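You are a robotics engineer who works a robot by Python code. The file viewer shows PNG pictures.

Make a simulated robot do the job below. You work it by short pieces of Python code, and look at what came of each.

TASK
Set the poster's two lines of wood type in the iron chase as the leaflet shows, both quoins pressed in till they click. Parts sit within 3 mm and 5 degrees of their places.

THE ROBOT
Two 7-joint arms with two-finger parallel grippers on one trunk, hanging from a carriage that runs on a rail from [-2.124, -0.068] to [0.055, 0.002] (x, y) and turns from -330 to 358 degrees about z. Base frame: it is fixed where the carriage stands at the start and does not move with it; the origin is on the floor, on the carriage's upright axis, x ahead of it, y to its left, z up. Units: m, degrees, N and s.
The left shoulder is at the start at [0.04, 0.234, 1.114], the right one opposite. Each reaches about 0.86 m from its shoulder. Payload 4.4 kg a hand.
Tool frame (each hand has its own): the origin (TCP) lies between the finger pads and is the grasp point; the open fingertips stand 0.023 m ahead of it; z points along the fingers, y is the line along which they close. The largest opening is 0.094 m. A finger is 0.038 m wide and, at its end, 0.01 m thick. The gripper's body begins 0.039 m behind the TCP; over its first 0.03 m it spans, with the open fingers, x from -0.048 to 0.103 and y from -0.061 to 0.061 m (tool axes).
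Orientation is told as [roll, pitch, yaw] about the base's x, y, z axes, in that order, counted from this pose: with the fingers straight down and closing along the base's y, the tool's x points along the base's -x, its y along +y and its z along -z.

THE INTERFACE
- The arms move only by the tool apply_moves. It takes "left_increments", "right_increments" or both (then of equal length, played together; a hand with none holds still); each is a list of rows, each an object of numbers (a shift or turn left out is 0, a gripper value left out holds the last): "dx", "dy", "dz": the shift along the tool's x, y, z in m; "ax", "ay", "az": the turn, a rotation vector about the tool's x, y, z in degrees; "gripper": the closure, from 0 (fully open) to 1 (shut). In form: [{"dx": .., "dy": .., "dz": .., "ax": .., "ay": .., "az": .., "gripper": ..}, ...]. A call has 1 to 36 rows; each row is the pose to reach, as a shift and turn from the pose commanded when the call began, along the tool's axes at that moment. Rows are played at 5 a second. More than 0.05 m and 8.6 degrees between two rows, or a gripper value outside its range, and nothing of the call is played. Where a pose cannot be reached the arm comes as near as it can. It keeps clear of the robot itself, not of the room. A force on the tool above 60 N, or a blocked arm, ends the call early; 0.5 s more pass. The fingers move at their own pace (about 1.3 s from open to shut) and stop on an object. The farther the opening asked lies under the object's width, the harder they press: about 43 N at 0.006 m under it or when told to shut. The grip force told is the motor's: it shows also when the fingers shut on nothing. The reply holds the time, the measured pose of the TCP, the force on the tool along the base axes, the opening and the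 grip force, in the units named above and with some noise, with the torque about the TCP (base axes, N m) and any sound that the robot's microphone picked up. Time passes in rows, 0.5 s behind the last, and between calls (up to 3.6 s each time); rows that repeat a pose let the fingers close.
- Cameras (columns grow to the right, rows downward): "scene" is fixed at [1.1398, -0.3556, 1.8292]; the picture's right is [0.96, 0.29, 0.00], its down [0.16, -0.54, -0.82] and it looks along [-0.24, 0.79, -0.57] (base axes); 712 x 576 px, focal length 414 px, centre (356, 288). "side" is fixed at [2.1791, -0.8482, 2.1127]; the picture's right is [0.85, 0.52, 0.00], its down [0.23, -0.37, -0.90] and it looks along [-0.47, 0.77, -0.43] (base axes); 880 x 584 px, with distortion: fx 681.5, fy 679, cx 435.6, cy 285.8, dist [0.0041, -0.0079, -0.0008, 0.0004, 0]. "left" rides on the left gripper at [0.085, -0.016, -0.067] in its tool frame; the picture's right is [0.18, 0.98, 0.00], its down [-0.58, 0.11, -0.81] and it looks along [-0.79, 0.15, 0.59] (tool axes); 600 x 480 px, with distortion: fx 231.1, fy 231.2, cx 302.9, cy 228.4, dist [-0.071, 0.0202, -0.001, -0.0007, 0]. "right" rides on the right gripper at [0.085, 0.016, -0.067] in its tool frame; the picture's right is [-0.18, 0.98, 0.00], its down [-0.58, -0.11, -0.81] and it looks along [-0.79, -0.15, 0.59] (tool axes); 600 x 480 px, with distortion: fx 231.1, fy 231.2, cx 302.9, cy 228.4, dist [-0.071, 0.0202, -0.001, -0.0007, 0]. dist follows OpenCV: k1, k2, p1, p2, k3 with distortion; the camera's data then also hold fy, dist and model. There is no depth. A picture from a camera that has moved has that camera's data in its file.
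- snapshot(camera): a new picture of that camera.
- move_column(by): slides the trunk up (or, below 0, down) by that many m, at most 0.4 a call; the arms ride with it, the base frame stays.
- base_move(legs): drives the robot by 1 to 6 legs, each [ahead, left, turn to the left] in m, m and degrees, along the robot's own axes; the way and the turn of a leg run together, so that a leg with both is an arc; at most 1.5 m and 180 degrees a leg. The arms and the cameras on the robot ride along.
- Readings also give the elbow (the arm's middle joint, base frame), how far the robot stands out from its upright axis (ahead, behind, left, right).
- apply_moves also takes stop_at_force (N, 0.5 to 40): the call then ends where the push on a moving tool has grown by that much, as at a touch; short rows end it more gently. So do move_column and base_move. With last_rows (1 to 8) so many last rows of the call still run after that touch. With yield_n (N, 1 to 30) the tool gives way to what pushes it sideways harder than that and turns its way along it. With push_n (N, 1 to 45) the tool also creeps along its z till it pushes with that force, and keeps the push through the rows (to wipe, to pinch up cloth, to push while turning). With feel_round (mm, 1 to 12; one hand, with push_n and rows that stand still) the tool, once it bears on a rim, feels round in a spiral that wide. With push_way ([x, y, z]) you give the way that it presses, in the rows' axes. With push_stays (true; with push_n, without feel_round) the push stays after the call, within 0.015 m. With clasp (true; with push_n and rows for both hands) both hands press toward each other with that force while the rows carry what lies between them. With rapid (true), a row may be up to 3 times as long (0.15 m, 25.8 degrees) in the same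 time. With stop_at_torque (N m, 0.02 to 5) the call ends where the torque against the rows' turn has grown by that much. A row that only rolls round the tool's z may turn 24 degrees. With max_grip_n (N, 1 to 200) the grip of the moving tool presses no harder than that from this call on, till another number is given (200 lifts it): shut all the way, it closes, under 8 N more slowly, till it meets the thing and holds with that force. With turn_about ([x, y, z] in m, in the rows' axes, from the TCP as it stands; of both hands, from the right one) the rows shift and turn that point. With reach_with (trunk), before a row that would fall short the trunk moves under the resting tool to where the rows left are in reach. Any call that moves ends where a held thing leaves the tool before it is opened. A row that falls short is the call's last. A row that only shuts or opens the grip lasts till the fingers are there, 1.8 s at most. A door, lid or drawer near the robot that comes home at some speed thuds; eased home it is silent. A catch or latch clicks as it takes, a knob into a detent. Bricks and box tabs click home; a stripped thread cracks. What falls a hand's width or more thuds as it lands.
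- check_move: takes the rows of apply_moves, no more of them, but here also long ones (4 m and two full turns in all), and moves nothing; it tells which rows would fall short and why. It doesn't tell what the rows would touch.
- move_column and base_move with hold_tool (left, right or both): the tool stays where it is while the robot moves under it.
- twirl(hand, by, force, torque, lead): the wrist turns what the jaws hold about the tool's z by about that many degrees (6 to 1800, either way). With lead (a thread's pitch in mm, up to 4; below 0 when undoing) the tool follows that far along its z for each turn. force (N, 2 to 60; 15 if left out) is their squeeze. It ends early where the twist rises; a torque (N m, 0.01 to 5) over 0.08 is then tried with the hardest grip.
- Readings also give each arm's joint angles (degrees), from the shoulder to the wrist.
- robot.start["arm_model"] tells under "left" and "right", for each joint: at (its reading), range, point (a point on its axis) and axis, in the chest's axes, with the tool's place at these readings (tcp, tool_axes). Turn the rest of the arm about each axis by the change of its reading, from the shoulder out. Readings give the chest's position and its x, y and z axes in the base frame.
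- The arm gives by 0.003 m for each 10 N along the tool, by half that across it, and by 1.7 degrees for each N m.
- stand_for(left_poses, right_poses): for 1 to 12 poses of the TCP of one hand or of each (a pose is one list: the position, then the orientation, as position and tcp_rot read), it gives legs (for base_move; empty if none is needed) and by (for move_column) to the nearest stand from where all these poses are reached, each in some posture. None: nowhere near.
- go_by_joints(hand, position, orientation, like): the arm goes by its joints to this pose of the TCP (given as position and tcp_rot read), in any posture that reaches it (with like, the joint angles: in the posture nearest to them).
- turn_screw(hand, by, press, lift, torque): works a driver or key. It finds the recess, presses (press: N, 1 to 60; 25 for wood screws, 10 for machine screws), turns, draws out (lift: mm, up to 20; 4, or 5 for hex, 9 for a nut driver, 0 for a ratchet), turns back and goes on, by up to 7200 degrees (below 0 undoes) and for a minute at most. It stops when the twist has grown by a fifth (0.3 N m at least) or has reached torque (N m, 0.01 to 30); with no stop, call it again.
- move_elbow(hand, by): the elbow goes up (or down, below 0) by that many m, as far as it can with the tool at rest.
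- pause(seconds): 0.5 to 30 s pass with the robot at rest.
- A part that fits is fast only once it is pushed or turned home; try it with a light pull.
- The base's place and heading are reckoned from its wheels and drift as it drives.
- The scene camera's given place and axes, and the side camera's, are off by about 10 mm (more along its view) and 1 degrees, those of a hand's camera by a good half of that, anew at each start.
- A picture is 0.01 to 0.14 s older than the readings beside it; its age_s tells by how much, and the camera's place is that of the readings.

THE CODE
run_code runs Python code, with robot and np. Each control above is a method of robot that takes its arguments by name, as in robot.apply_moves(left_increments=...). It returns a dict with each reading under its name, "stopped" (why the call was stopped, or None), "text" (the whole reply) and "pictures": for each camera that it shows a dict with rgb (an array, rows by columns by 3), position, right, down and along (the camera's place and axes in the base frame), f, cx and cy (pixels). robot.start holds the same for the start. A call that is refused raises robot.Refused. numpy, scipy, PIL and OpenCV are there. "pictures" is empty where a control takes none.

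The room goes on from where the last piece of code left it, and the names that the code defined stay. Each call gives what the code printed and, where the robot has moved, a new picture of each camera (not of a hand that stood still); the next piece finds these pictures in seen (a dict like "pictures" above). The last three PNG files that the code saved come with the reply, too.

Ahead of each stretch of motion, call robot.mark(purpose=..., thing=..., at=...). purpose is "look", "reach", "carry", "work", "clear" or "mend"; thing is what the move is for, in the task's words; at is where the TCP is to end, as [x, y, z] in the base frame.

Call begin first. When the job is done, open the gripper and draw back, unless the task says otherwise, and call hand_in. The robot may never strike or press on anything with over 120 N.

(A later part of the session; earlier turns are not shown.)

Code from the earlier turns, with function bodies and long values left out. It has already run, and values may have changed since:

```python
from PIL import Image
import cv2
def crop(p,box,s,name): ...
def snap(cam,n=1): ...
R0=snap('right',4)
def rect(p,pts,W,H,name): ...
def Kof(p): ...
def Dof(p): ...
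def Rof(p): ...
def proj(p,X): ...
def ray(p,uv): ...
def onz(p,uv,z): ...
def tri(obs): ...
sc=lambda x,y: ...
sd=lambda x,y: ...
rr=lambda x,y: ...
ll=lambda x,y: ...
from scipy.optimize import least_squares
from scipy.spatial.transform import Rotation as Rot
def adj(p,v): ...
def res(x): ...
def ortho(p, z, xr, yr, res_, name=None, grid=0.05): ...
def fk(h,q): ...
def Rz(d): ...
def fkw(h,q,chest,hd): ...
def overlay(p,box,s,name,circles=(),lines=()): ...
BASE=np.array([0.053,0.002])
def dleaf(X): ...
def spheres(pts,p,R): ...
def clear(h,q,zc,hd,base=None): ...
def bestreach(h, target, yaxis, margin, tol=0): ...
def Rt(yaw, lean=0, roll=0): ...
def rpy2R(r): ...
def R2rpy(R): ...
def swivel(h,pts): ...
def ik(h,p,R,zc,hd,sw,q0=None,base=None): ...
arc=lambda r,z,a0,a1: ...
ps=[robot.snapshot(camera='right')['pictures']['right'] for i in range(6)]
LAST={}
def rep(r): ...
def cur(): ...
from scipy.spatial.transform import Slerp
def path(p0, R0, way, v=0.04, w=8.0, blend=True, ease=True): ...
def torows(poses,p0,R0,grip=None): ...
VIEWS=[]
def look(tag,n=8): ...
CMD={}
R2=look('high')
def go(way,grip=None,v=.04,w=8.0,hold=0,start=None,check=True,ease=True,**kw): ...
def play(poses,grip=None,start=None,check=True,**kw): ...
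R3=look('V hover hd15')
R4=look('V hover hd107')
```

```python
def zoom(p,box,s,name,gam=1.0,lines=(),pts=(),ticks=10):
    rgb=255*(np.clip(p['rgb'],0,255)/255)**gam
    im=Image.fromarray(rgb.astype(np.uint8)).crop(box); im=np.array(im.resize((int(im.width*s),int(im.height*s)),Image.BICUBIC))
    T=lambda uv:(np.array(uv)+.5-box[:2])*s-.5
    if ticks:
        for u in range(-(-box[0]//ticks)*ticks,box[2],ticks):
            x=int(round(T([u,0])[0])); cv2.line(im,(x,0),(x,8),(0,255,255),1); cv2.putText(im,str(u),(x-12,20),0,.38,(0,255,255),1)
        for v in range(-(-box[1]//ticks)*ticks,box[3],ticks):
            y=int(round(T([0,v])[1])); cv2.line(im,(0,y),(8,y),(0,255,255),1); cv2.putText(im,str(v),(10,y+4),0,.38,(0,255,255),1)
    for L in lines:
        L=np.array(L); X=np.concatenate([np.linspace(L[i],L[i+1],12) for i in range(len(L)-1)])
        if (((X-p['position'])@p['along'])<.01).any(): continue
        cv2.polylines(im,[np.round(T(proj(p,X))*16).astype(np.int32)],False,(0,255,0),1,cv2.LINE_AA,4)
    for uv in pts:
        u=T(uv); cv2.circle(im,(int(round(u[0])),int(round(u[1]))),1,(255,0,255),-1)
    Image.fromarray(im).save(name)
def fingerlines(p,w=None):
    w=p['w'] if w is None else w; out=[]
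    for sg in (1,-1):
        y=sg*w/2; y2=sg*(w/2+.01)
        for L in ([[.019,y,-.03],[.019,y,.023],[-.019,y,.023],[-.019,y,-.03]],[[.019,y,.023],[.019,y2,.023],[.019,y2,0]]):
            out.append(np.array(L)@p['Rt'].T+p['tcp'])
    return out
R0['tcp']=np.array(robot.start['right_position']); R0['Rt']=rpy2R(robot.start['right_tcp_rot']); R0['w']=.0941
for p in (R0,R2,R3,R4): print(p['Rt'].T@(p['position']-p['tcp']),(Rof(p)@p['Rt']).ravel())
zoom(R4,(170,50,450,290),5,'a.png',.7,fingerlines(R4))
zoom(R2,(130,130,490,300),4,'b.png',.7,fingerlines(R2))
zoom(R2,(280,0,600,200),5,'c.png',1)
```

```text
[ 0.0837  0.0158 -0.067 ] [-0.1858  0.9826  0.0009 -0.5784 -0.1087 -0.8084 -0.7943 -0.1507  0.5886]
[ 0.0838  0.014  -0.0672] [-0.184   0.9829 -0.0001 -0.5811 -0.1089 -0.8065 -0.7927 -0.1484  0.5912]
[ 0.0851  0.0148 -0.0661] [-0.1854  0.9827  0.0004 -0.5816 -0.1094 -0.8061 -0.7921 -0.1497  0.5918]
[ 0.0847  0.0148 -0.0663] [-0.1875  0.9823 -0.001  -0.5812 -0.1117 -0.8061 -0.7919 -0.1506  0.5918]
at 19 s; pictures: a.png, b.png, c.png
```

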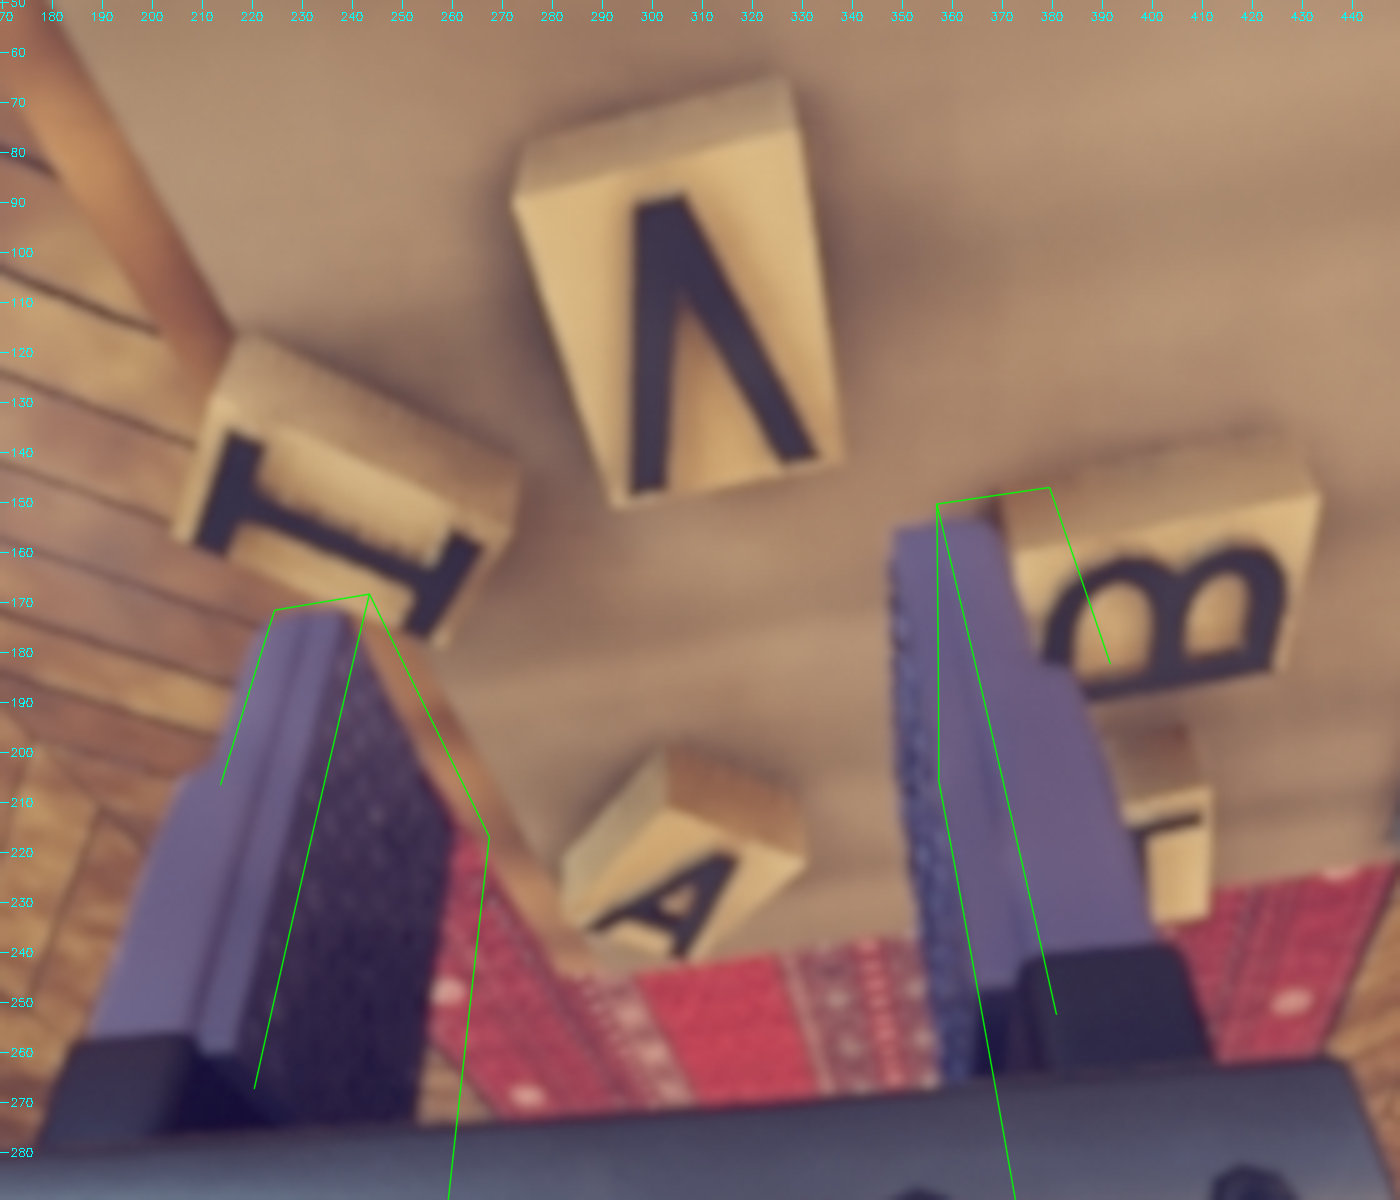

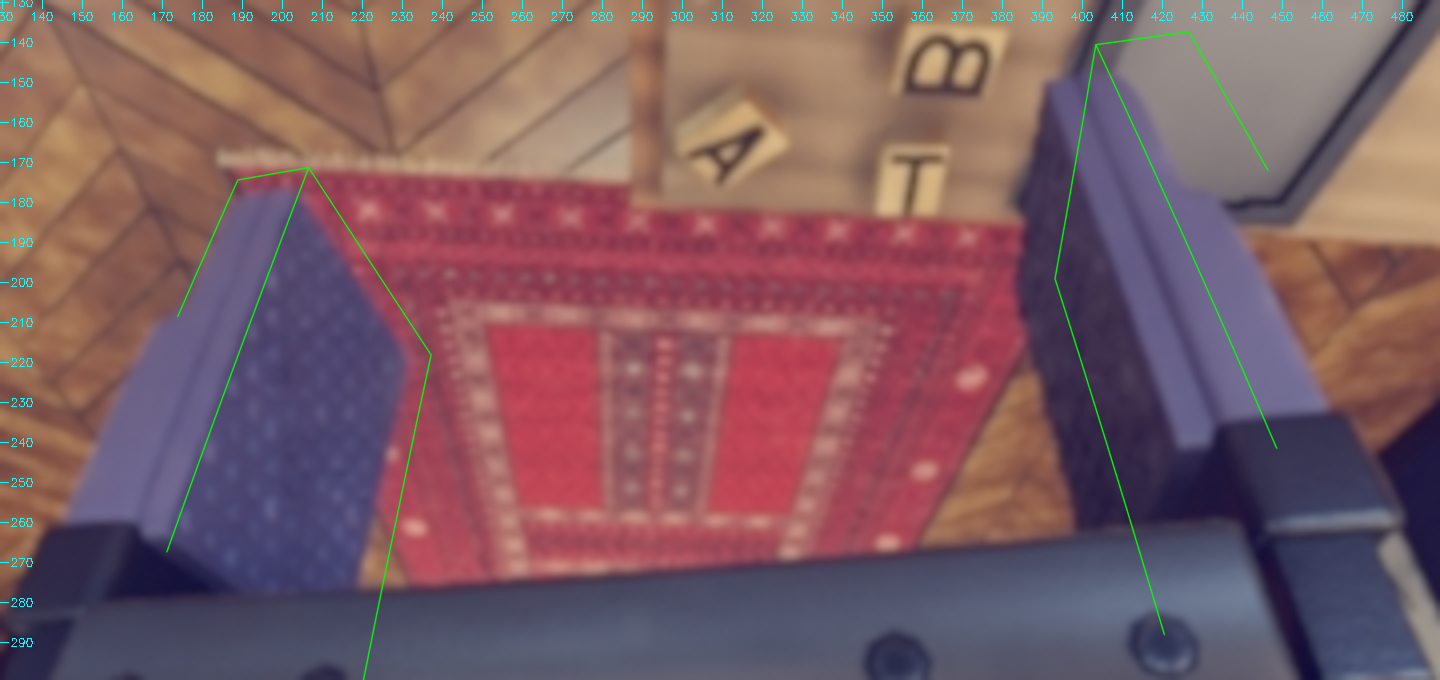

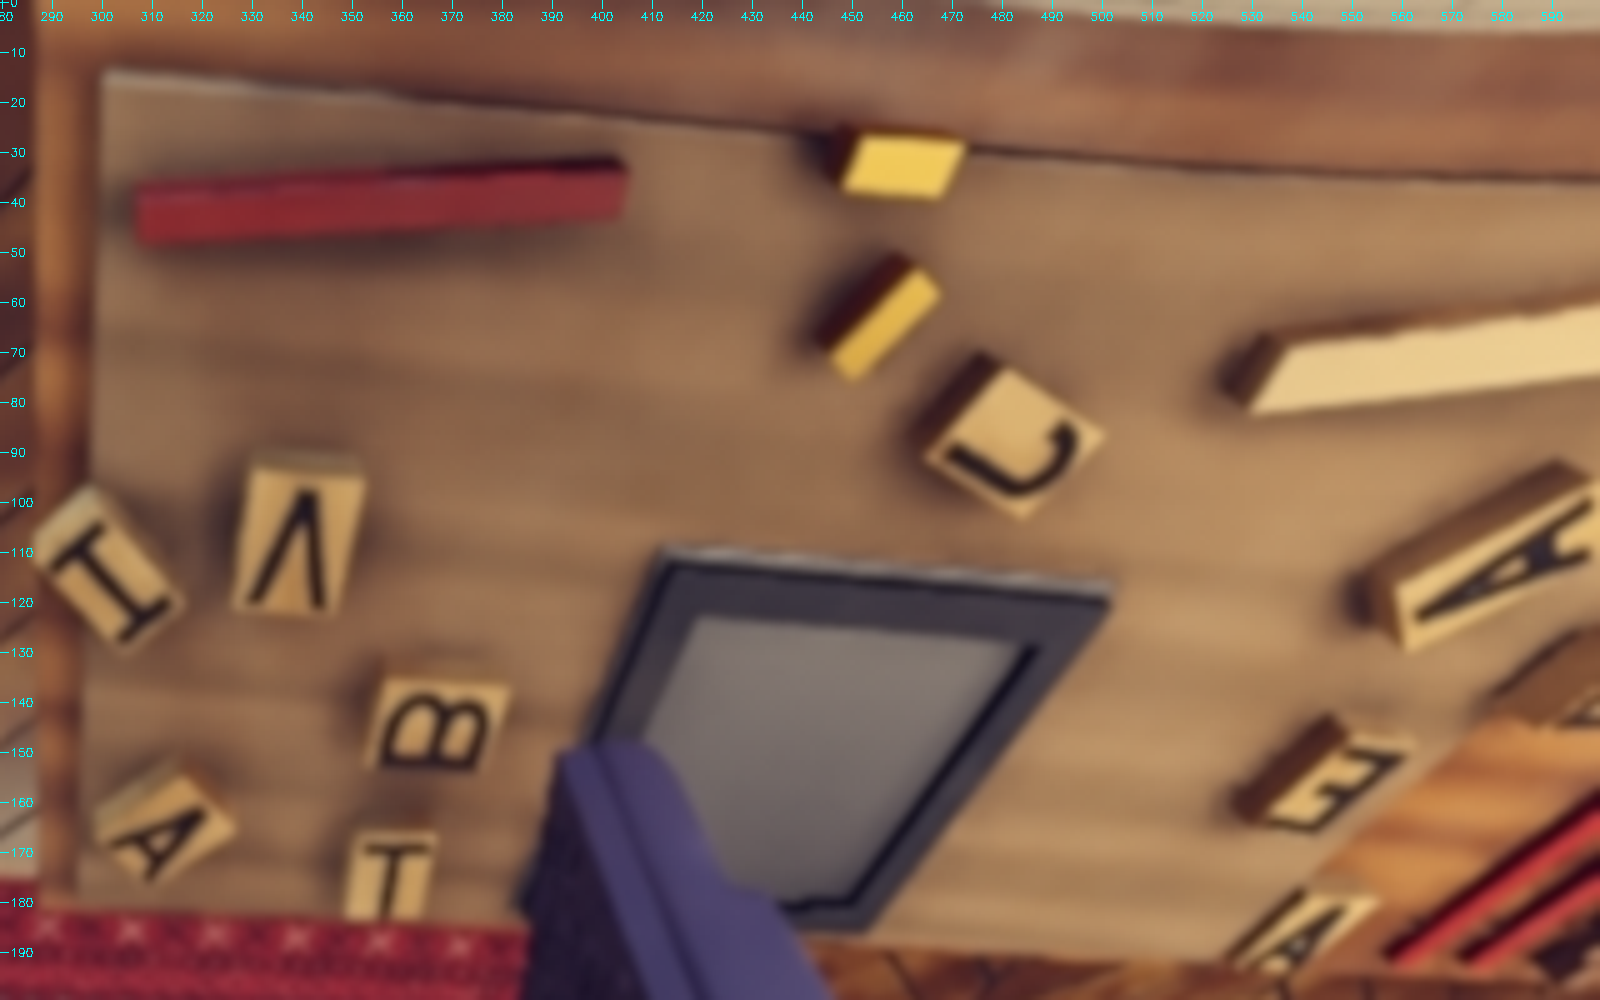

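```python
from scipy import ndimage as ndi
MP=np.array([.0848,.0157,-.0668]); MR=np.mean([Rof(p)@p['Rt'] for p in (R0,R2,R3,R4)],axis=0); u_,_,vt_=np.linalg.svd(MR); MR=u_@vt_
def fused(p):
    # mean of the two noisy readings (tcp and camera place)
    Rb=Rof(p).T@MR; pb=p['position']-Rb@MP
    return (p['tcp']+pb)/2, Rot.from_matrix(np.array([p['Rt'],Rb])).mean().as_matrix()
def mkcam(p,m,dv=np.zeros(6),pose=None):
    if pose is None:
        if 'fz' not in p: p['fz']=fused(p)
        pose=p['fz']
    t=pose[0]+dv[:3]; R=Rot.from_rotvec(dv[3:]).as_matrix()@pose[1]
    q=dict(p); q['tcp']=t; q['Rt']=R; q['position']=t+R@(MP+m[:3])
    q['right'],q['down'],q['along']=MR@Rot.from_rotvec(m[3:]).as_matrix().T@R.T; return q
I6=(np.zeros(3),np.eye(3))
def edge_meas(c,A,B,ts,k=3.,ming=2.,pol=0):
    A=np.array(A,float);B=np.array(B,float); X=A+(B-A)*ts[:,None]; uv=proj(c,X); d=proj(c,X+(B-A)*1e-3)-uv; d/=np.linalg.norm(d,axis=1,keepdims=True); n=np.c_[-d[:,1],d[:,0]]
    s_=np.arange(-k-2,k+2.01,.25); out=[]
    for i in range(len(ts)):
        if not(5<uv[i,0]<c['rgb'].shape[1]-5 and 4<uv[i,1]<c['rgb'].shape[0]-5): continue
        Q=uv[i]+s_[:,None,None]*n[i]+np.array([-1,0,1.])[None,:,None]*d[i]
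        pr=np.stack([ndi.map_coordinates(c['rgb'][...,j],[Q[...,1],Q[...,0]],order=1,mode='nearest').mean(1) for j in range(3)],1)
        gv=ndi.gaussian_filter1d(pr,2.4,axis=0,order=1)*4; g=np.linalg.norm(gv,axis=1)
        if pol: g=g*(gv.sum(1)*pol>0)
        j=8+np.argmax(g[8:-8])
        if j==8 or j==len(s_)-9 or g[j]<ming: continue
        o=s_[j]+.25*.5*(g[j-1]-g[j+1])/(g[j-1]-2*g[j]+g[j+1]); out.append((ts[i],uv[i]+o*n[i],n[i],g[j]))
    return out
z4=lambda x,y:np.array([(x+.5)/5+169.5,(y+.5)/5+49.5]); z2=lambda x,y:np.array([(x+.5)/4+129.5,(y+.5)/4+129.5])
FP=[(R4,-1,[z4(347,610),z4(238,1052),z4(455,822),z4(418,1115)]),(R4,1,[z4(892,527),z4(983,990),z4(897,790),z4(943,1080)]),
    (R2,-1,[z2(292,185),z2(165,535),z2(410,358),z2(358,580)]),(R2,1,[z2(1048,80),z2(1180,448),z2(1017,285),z2(1078,525)])]
def fres(x):
    m=x[:6]; hw,zt_,ze,dw=x[6:10]; r=list(m[:3]/.005)+list(m[3:]/.009)+[(hw-.019)/.0004,(zt_-.023)/.0005,dw/.0004]
    for i,(p,sg,u) in enumerate(FP):
        c=mkcam(p,m,pose=I6); y=sg*(p['w']/2+dw)
        r+=list(((proj(c,[[hw,y,zt_],[hw,y,ze],[-hw,y,zt_],[-hw,y,x[10+i]]])-u)/.7).ravel())
    return np.array(r)
o=least_squares(fres,np.r_[np.zeros(6),.019,.023,-.027,0,[-.005]*4],x_scale=.001); print(o.cost,o.x,np.sqrt(np.diag(np.linalg.inv(o.jac.T@o.jac))))
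M=o.x[:6].copy(); FX=o.x.copy()
c=mkcam(R4,M); zoom(c,(170,50,450,290),5,'a.png',.7,fingerlines(c))
for z in (.804,.808): print(z,onz(c,[z4(512,200),z4(798,128),z4(843,463),z4(615,508)],z))
zoom(R3,(170,50,450,290),5,'b.png',.7)
zoom(R4,(430,10,600,240),6,'c.png',.6)
```

```text
15.35222961293832 [ 0.004   0.0022 -0.0016  0.0024 -0.0083 -0.0145  0.0183  0.023  -0.0276  0.0003 -0.0161 -0.0165 -0.0158 -0.0159] [0.0007 0.0005 0.001  0.0026 0.0056 0.0032 0.0002 0.0005 0.0007 0.0002 0.0007 0.0007 0.0007 0.0007]
0.804 [[0.5454 0.2415 0.804 ]
 [0.5451 0.2816 0.804 ]
 [0.5978 0.2819 0.804 ]
 [0.598  0.2424 0.804 ]]
0.808 [[0.5439 0.2423 0.808 ]
 [0.5436 0.2815 0.808 ]
 [0.595  0.2818 0.808 ]
 [0.5952 0.2432 0.808 ]]
at 19 s; pictures: a.png, b.png, c.png
```

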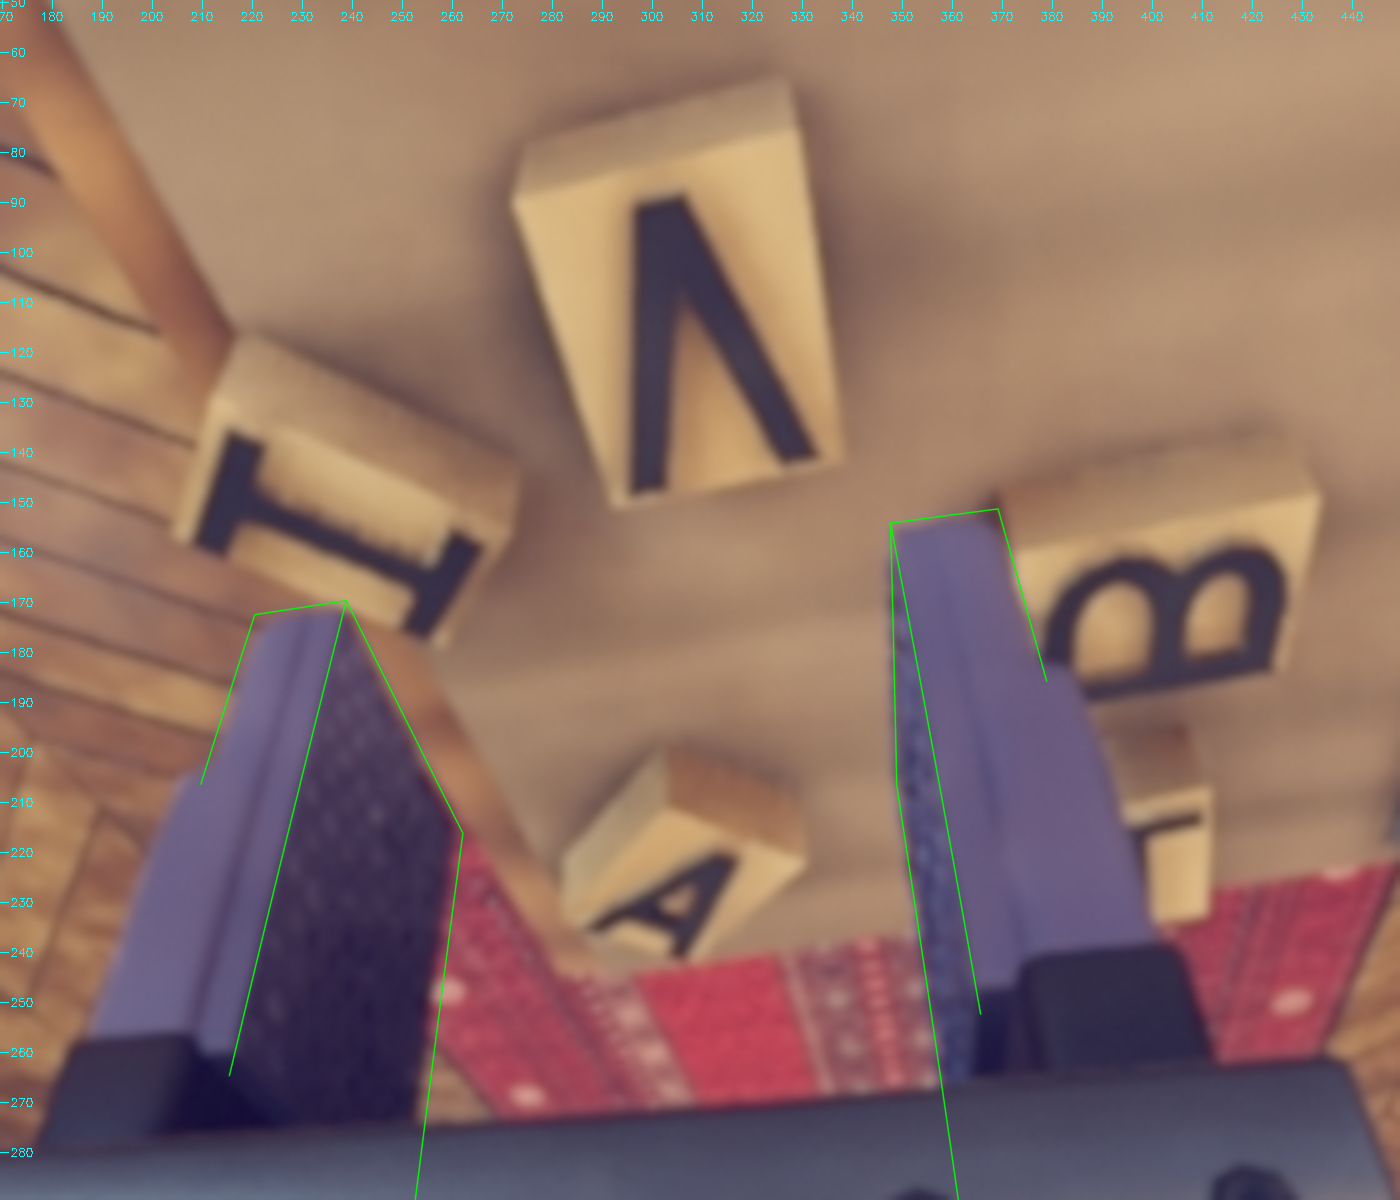

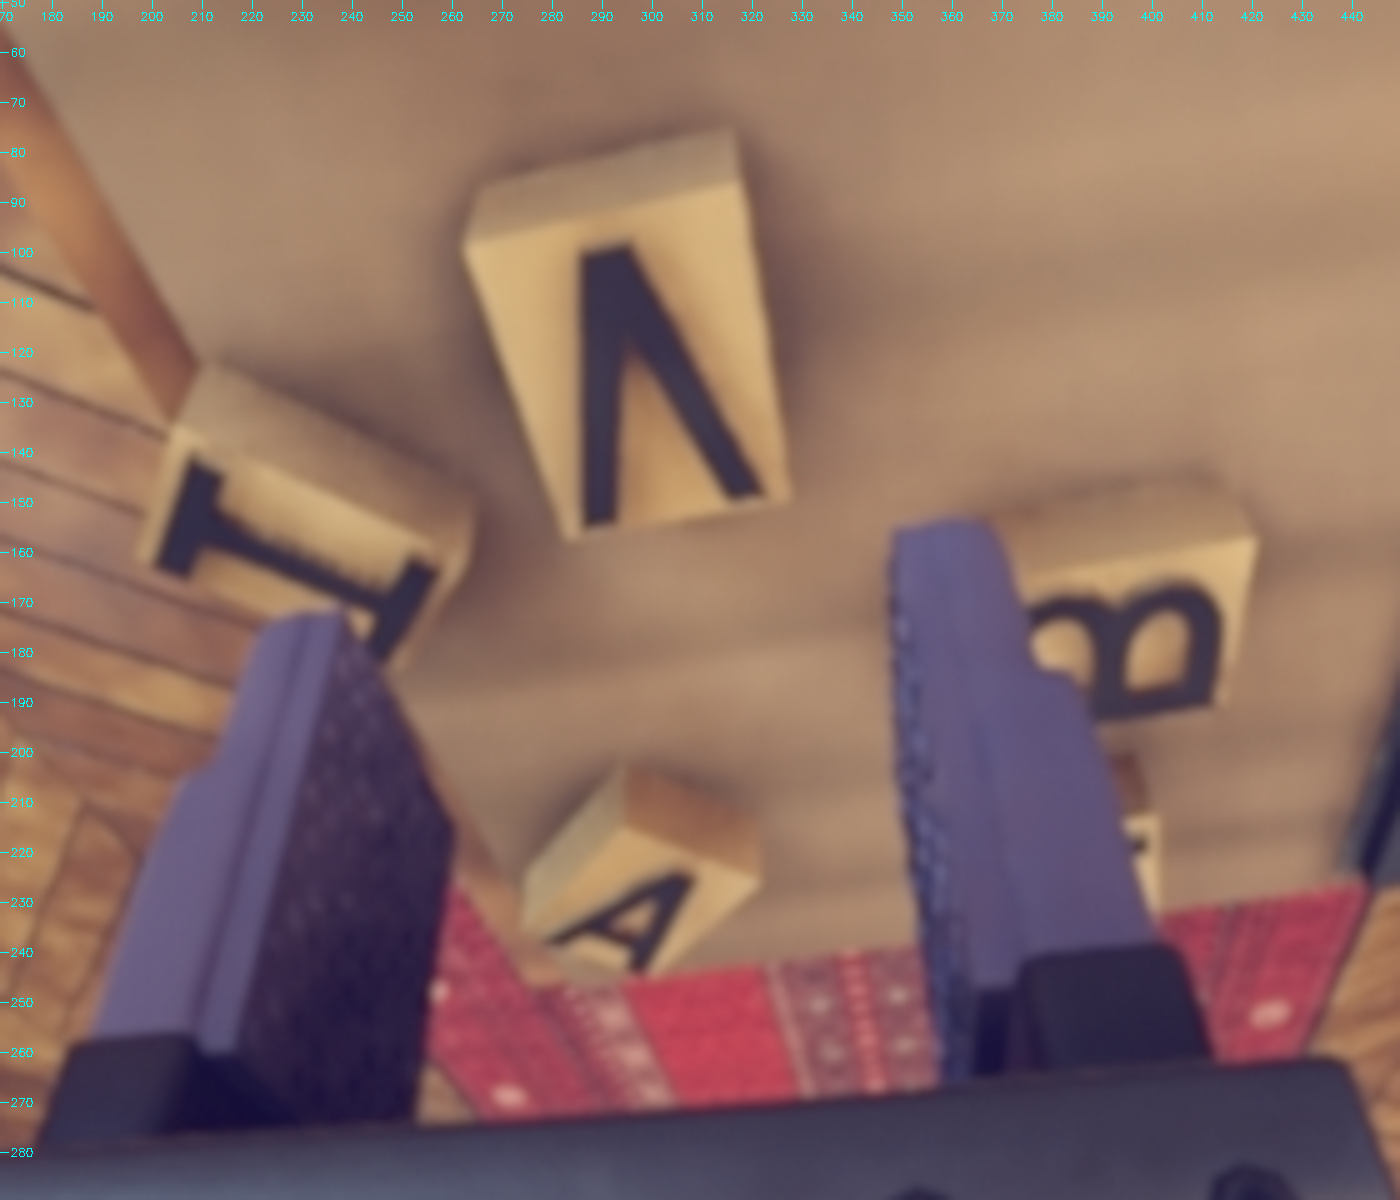

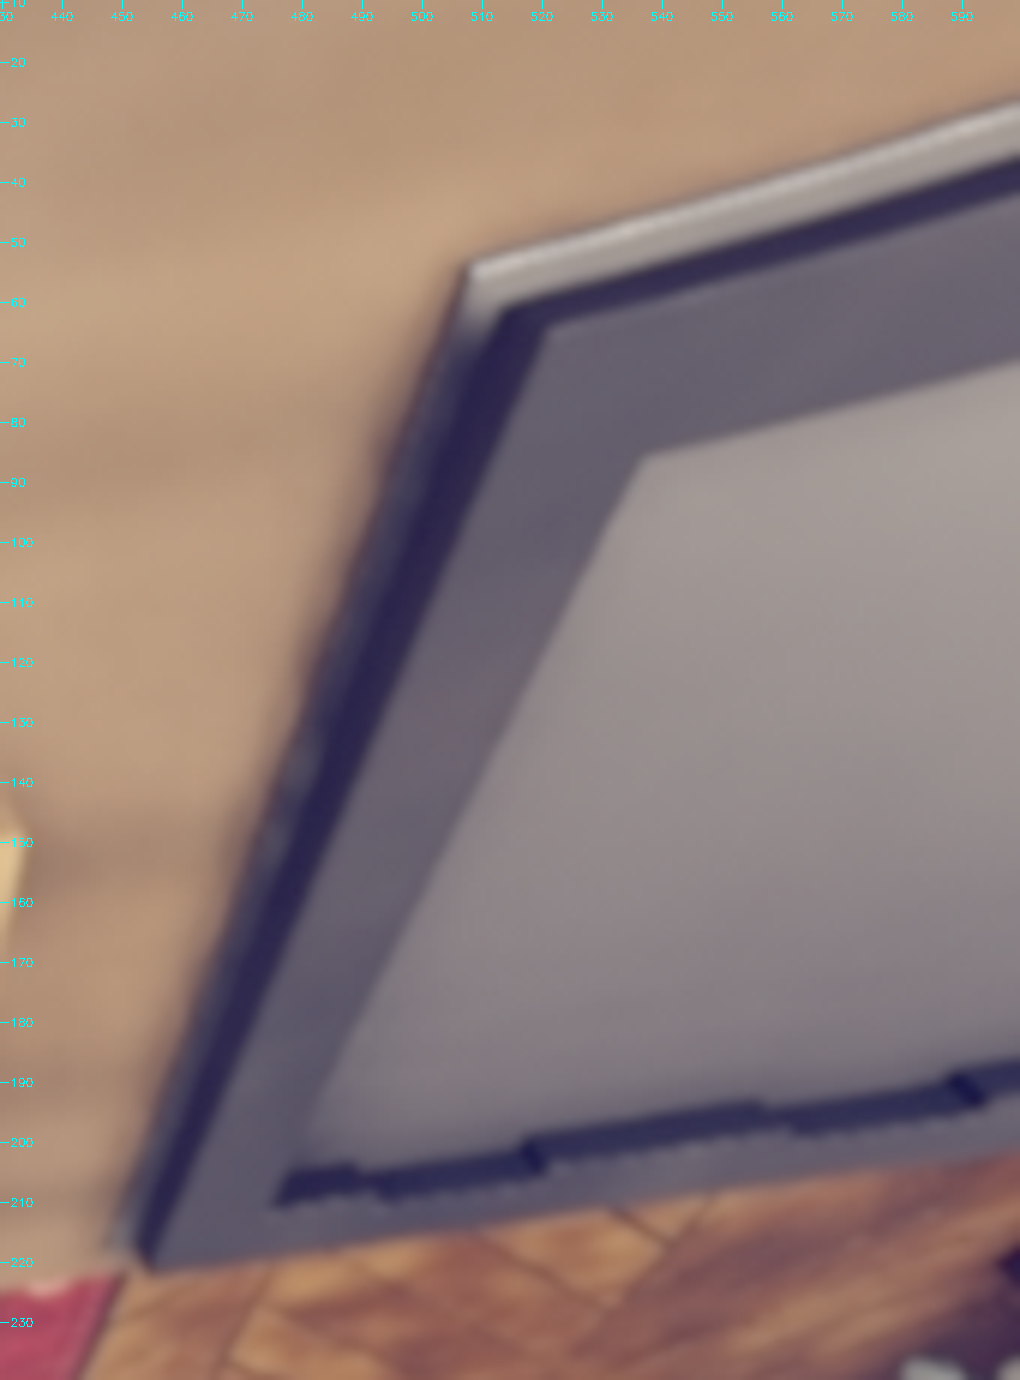

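```python
PAR={}; PRI={}
def par(k,v,sg): PAR[k]=np.atleast_1d(np.array(v,float)).copy(); PRI[k]=(PAR[k].copy(),np.broadcast_to(np.array(sg,float),PAR[k].shape).copy())
class Rec(dict):
    def __getitem__(s,k): s.used.add(k); return dict.__getitem__(s,k)
SD={}
def solve(blocks,its=4,free=None,hub=1.0):
    deps=[]
    for f,_ in blocks:
        r=Rec(PAR); r.used=set(); f(r); deps.append([k for k in r.used if free is None or k in free])
    keys=sorted({k for d in deps for k in d}); off={}; n=0
    for k in keys: off[k]=n; n+=len(PAR[k])
    for it in range(its):
        H=np.zeros((n,n)); g=np.zeros(n); cost=0; cnt=0
        for k in keys:
            i=np.arange(len(PAR[k]))+off[k]; H[i,i]+=1/PRI[k][1]**2; g[i]+=(PAR[k]-PRI[k][0])/PRI[k][1]**2
        for (f,sc_),d in zip(blocks,deps):
            if not d: continue
            r=f(PAR); J=[]; idx=[]
            for k in d:
                for j in range(len(PAR[k])):
                    PAR[k][j]+=1e-6; J.append((f(PAR)-r)/1e-6); PAR[k][j]-=1e-6; idx.append(off[k]+j)
            J=np.array(J).T; w=sc_/(1+(r/(2*hub))**2); idx=np.array(idx)
            H[np.ix_(idx,idx)]+=J.T@(J*w[:,None]); g[idx]+=J.T@(w*r); cost+=np.minimum(r**2,9).sum(); cnt+=len(r)
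        dx=-np.linalg.solve(H,g)
        for k in keys: PAR[k]+=dx[off[k]:off[k]+len(PAR[k])]
    sd_=np.sqrt(np.diag(np.linalg.inv(H)))
    for k in keys: SD[k]=sd_[off[k]:off[k]+len(PAR[k])]
    return np.sqrt(cost/max(cnt,1))
def rz(a): c,s=np.cos(a),np.sin(a); return np.array([[c,-s,0],[s,c,0],[0,0,1.]])
def rv(v): return cv2.Rodrigues(np.array(v,float))[0]
par('M',np.zeros(6),[.005]*3+[.009]*3); PAR['M'][:]=M
par('F',[.019,.023,-.027,0,-.016,-.016,-.016,-.016],[.0008,.0006,.01,.0004,.01,.01,.01,.01])
par('zmat',.785,.01); par('h',.021,.003); par('len',.051,.003)
for k,w in dict(A=.038,V=.04,B=.04,I=.033,J=.033,L=.033,T=.04,E=.04).items(): par('w'+k,w,.005)
par('dred',[.011,.145,.018],.005); par('dwood',[.017,.145,.018],.005); par('dq',[.014,.03,.022],.005)
par('chase',[.6554,.504,np.radians(1.9)],[.01,.01,.05]); par('cin',[.138,.146],.01); par('cw',.018,.005); par('zc',.799,.01); par('zf',.789,.01)
par('notch',[.036,.017,.004],.004)
OBJ={}  # name -> dict(kind, frame(P)->(top centre,R), v0, v1)
def dims(P,kind):
    if kind in('red','wood','q'): return P['d'+kind]
    return np.array([P['len'][0],P['w'+kind][0],P['h'][0]])
def addobj(name,kind,x,y,yaw,on='zmat',v0=0,sg=.01):
    # local x points to the letter's foot, y to its right; yaw of local x
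    par('o'+name,[x,y,np.radians(yaw)],[sg,sg,.2])
    OBJ[name]=dict(kind=kind,v0=v0,v1=9999,frame=lambda P,vi=None:(np.array([P['o'+name][0],P['o'+name][1],P[on][0]+dims(P,kind)[2]]),rz(P['o'+name][2])))
for n_,k,x,y,yw in [('V','V',.570,.263,180),('I','I',.590,.198,230),('B','B',.641,.336,-90),('T','T',.7205,.338,6),('A1','A',.705,.232,-46),('J','J',.513,.503,68),('A2','A',.536,.715,146),('E','E',.629,.747,0),
   ('red','red',.478,.266,9),('wood','wood',.478,.645,11),('q1','q',.446,.418,0),('q2','q',.484,.437,64)]: addobj(n_,k,x,y,yw)
VIEWS[:]=[R0,R2,R3,R4]
for p,st in zip(VIEWS,('s0','s1','s1',None)): p['stand']=st
par('s0',[0,0,0],[.002,.002,.006]); par('s1',[0,0,0],[.001,.001,.006])
def tool_of(P,i):
    p=VIEWS[i]
    if 'fz' not in p: p['fz']=fused(p)
    dv=P['v%d'%i]; t=p['fz'][0]+dv[:3]; R=rv(dv[3:])@p['fz'][1]
    if p.get('stand'):
        s=P[p['stand']]; Z=rz(s[2]); b=np.r_[BASE,0]; t=Z@(t-b)+b+[s[0],s[1],0]; R=Z@R
    return t,R
def cam_of(P,i):
    if 'v%d'%i not in PAR: par('v%d'%i,np.zeros(6),[.0006]*3+[.0013]*3)
    return mkcam(VIEWS[i],P['M'],pose=tool_of(P,i))
KK=Kof(R0); DD=Dof(R0)
def fproj(P,i,X):
    t,R=tool_of(P,i); m=P['M']; c=(X-t-R@(MP+m[:3]))@(MR@rv(m[3:]).T@R.T).T
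    x=c[:,0]/c[:,2]; y=c[:,1]/c[:,2]; k1,k2,p1,p2,k3=DD; r2=x*x+y*y; g=1+k1*r2+k2*r2**2
    return np.stack([(x*g+2*p1*x*y+p2*(r2+2*x*x))*KK[0,0]+KK[0,2],(y*g+p1*(r2+2*y*y)+2*p2*x*y)*KK[1,1]+KK[1,2]],1)
SQ=np.array([[-1,-1],[1,-1],[1,1],[-1,1.]])
def obj_edges(P,name,vi=None):
    if name=='chase':
        c=P['chase']; R=rz(c[2]); o=np.array([c[0],c[1],0]); hx,hy=P['cin']/2; w=P['cw'][0]; zt=P['zc'][0]; zf=P['zf'][0]; ny,nw,nd=P['notch']
        E=[[[sx*(hx+w),sy*(hy+w),zt] for sx,sy in (SQ[i],SQ[(i+1)%4])] for i in range(4)]
        for z in (zt,zf):
            E+=[[[-hx,-hy,z],[hx,-hy,z]],[[hx,hy,z],[-hx,hy,z]],[[-hx,hy,z],[-hx,-hy,z]],[[hx,-ny+nw,z],[hx,ny-nw,z]],[[hx,-hy,z],[hx,-ny-nw,z]],[[hx,ny+nw,z],[hx,hy,z]],[[hx+nd,-ny-nw,z],[hx+nd,-ny+nw,z]],[[hx+nd,ny-nw,z],[hx+nd,ny+nw,z]]]
        E+=[[[sx*(hx+w),sy*(hy+w),zf] for sx,sy in (SQ[i],SQ[(i+1)%4])] for i in range(4)]
        return np.array(E)@R.T+o
    o,R=OBJ[name]['frame'](P,vi); d=dims(P,OBJ[name]['kind'])
    E=[[[sx*d[0]/2,sy*d[1]/2,z] for sx,sy in (SQ[i],SQ[(i+1)%4])] for z in (0,-d[2]) for i in range(4)]
    return np.array(E)@R.T+o
def hitbox(C,X,o,R,lo,hi):
    a=R.T@(C-o); d=(X-C)@R; d=np.where(abs(d)<1e-9,1e-9,d); t1=(np.array(lo)-a)/d; t2=(np.array(hi)-a)/d
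    tn=np.minimum(t1,t2).max(1); tf=np.maximum(t1,t2).min(1); return (tn<tf)&(tn<1)&(tf>0)
def alive(i): return [n for n,o in OBJ.items() if o['v0']<=i<=o['v1']]
def occl(c,i,X,me):
    w=c['w']/2; C=c['position']; m=.0017; bad=hitbox(C,X,c['tcp'],c['Rt'],[-.06,-.065,-.2],[.02,.065,-.036])
    for sg in (1,-1):
        for th,zz in ((.01,.023),(.014,.002),(.018,-.024)):
            ys=sorted([sg*(w-m),sg*(w+th+m)]); bad|=hitbox(C,X,c['tcp'],c['Rt'],[-.019-m,ys[0],-.06],[.019+m,ys[1],zz+m])
    for n in alive(i):
        if n==me: continue
        o,R=OBJ[n]['frame'](PAR,i); d=dims(PAR,OBJ[n]['kind']); bad|=hitbox(C,X,o,R,[-d[0]/2-.0015,-d[1]/2-.0015,-d[2]],[d[0]/2+.0015,d[1]/2+.0015,.001])
    return bad
MEAS={}
def measure(i,k=3.,only=None):
    c=cam_of(PAR,i)
    for name in alive(i)+['chase']:
        if only and name not in only: continue
        MEAS.pop((i,name),None)
        if name!='chase' and OBJ[name].get('skip'): continue
        E=obj_edges(PAR,name,i); rec=[]
        for j,(A,B) in enumerate(E):
            mid=(A+B)/2; v=mid-c['position']
            if min((A-c['position'])@c['along'],(B-c['position'])@c['along'])<.02 or v@c['along']/np.linalg.norm(v)<.5: continue
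            up=np.array([0,0,1.]) if name=='chase' else OBJ[name]['frame'](PAR,i)[1][:,2]
            out=np.cross(B-A,up); out/=np.linalg.norm(out); face=-(v@out)/np.linalg.norm(v)
            ends=proj(c,[A,B]); Lp=np.linalg.norm(ends[1]-ends[0]); dirn=(ends[1]-ends[0])/Lp
            hh=(PAR['zc'][0]-PAR['zf'][0]) if name=='chase' else dims(PAR,OBJ[name]['kind'])[2]
            dd=proj(c,mid-up*hh)[0]-proj(c,mid)[0]; sep=abs(dd[0]*dirn[1]-dd[1]*dirn[0])
            if name=='chase':
                if 4<=j<20: face=-face
                low=j>=12
            else: low=j>=4
            if low and (face<0 or sep<4): continue
            if not low and face>0 and 0.7<sep<4: continue
            if Lp<9: continue
            n=int(np.clip(Lp/4,3,24)); e=min(.35,3.5/Lp+.04); ts=np.linspace(e,1-e,n)
            X=A+(B-A)*ts[:,None]; ok=~occl(c,i,X,name)
            if name!='chase' and low:
                ch=PAR['chase']; hx,hy=PAR['cin']/2; w=PAR['cw'][0]
                for lo,hi in (([-hx-w,-hy-w],[-hx+.001,hy+w]),([hx-.001,-hy-w],[hx+w,hy+w]),([-hx-w,-hy-w],[hx+w,-hy+.001]),([-hx-w,hy-.001],[hx+w,hy+w])):
                    ok&=~hitbox(c['position'],X,np.array([ch[0],ch[1],0]),rz(ch[2]),lo+[.7],hi+[PAR['zc'][0]+.001])
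            if not ok.any(): continue
            ms=edge_meas(c,A,B,ts[ok],k=min(k,max(1.5,round(sep*2)/4)) if face>0 else k,ming=3.)
            for t,uv,nn,g in ms:
                if name!='chase' and len(OBJ[name]['kind'])==1 and OBJ[name]['kind']!='q' and not low:
                    inn=proj(c,A+(B-A)*t-out*.002)[0]-proj(c,A+(B-A)*t)[0]; sgn=np.sign(inn@nn)
                    col=[c['rgb'][int(np.clip(round(uv[1]+sgn*nn[1]*q),0,479)),int(np.clip(round(uv[0]+sgn*nn[0]*q),0,599))] for q in (2,3)]
                    if min(x[0]-x[2] for x in col)<45: continue
                rec.append((j,t,*uv,*nn,min(1,4/len(ms))*(.4 if (low and name!='chase') else 1)))
        if rec: MEAS[(i,name)]=np.array(rec)
def eblock(i,name,rec):
    j=rec[:,0].astype(int)
    def f(P):
        E=obj_edges(P,name,i); X=E[j,0]+(E[j,1]-E[j,0])*rec[:,1:2]
        return ((fproj(P,i,X)-rec[:,2:4])*rec[:,4:6]).sum(1)/.35
    return f,rec[:,6]
def fblock(P): return fres(np.r_[P['M'],P['F']])[9:]
EXTRA=[]
def fit(its=3,views=None,free=None):
    return solve([(fblock,.5)]+EXTRA+[eblock(i,n,r) for (i,n),r in MEAS.items() if views is None or i in views],its,free)
def show(i,box,s,name,gam=.8,pts=True):
    c=cam_of(PAR,i); L=[e for n in alive(i) for e in obj_edges(PAR,n,i)[:4]]+list(obj_edges(PAR,'chase')[:12])
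    zoom(c,box,s,name,gam,L,[r[2:4] for (j,n),rec in MEAS.items() if j==i for r in rec] if pts else (),ticks=20)
def pp(*keys):
    for k in keys:
        v=PAR[k]*1000; s=SD.get(k,v*0)*1000
        if (k[0]=='o' or k in('chase','s0','s1','s2')) and len(v)==3: v[2]=np.degrees(v[2]/1000); s[2]=np.degrees(s[2]/1000)
        print(k,np.round(v,2),'+-',np.round(s,2))
for k in (5,4,2.5,2):
    for i in range(4): measure(i,k)
    print(fit())
pp(*[k for k in PAR])
show(3,(170,10,600,250),3.6,'a.png'); show(1,(280,0,600,200),5,'b.png')
```

```text
1.5583520067988075
1.1389272366523788
0.865157956451459
0.8472953569642038
M [ 2.85  3.19 -1.71  4.39 -1.82 -5.43] +- [0.72 0.37 0.96 1.51 2.14 3.31]
F [ 17.99  23.1  -27.51   0.14 -15.89 -16.5  -15.63 -15.83] +- [0.27 0.59 0.78 0.29 0.91 0.9  0.93 0.9 ]
zmat [790.71] +- [1.24]
h [18.77] +- [0.18]
len [50.52] +- [0.21]
wA [38.79] +- [0.28]
wV [38.9] +- [0.21]
wB [32.29] +- [0.26]
wI [30.89] +- [0.23]
wJ [31.34] +- [0.57]
wL [33.] +- [0.]
wT [39.76] +- [4.85]
wE [26.54] +- [0.93]
dred [  7.01 145.54   5.11] +- [0.2  4.85 1.28]
dwood [ 13.   144.89  16.05] +- [1.96 4.87 4.24]
dq [13.67 29.81 25.21] +- [0.34 0.46 0.56]
chase [648.49 496.47   1.53] +- [1.63 1.35 0.23]
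cin [138.5  143.95] +- [0.92 0.69]
cw [17.84] +- [0.17]
zc [805.37] +- [1.53]
zf [797.03] +- [1.56]
notch [35.99 17.01  3.78] +- [4.   4.   0.17]
oV [568.04 262.47 180.05] +- [0.91 0.59 0.31]
oI [587.02 196.6  225.75] +- [0.94 0.66 0.44]
oB [632.95 334.57 -88.59] +- [1.06 0.71 0.55]
oT [719.33 334.59   5.17] +- [1.32 2.55 1.34]
oA1 [700.95 230.01 -44.9 ] +- [1.24 0.79 0.59]
oJ [508.2  499.87  72.65] +- [1.29 1.05 0.99]
oA2 [536.71 708.41 145.23] +- [1.9  1.73 1.74]
oE [629.66 738.7   -2.27] +- [2.07 1.85 2.32]
ored [482.33 262.02   5.13] +- [0.98 2.56 0.37]
owood [471.98 644.84  10.19] +- [1.75 4.46 0.56]
oq1 [438.88 411.54   2.65] +- [1.09 1.   1.71]
oq2 [479.22 428.66  59.49] +- [8.65 5.13 1.65]
s0 [0.14 0.79 0.01] +- [1.08 1.22 0.11]
s1 [ 0.06 -0.3   0.09] +- [0.65 0.76 0.08]
v0 [ 0.01  0.07  0.22  0.47  0.67 -0.12] +- [0.58 0.58 0.52 1.03 1.15 1.26]
v1 [-0.09 -0.72 -0.12 -0.39 -0.72 -0.41] +- [0.53 0.52 0.53 1.09 1.13 1.1 ]
v2 [ 0.11  0.62  0.33  0.5  -0.01  0.44] +- [0.5  0.5  0.42 0.96 1.07 1.08]
v3 [ 0.12  0.23 -0.49 -0.26  0.05 -0.32] +- [0.52 0.54 0.42 0.97 1.06 1.14]
at 19 s; pictures: a.png, b.png
```

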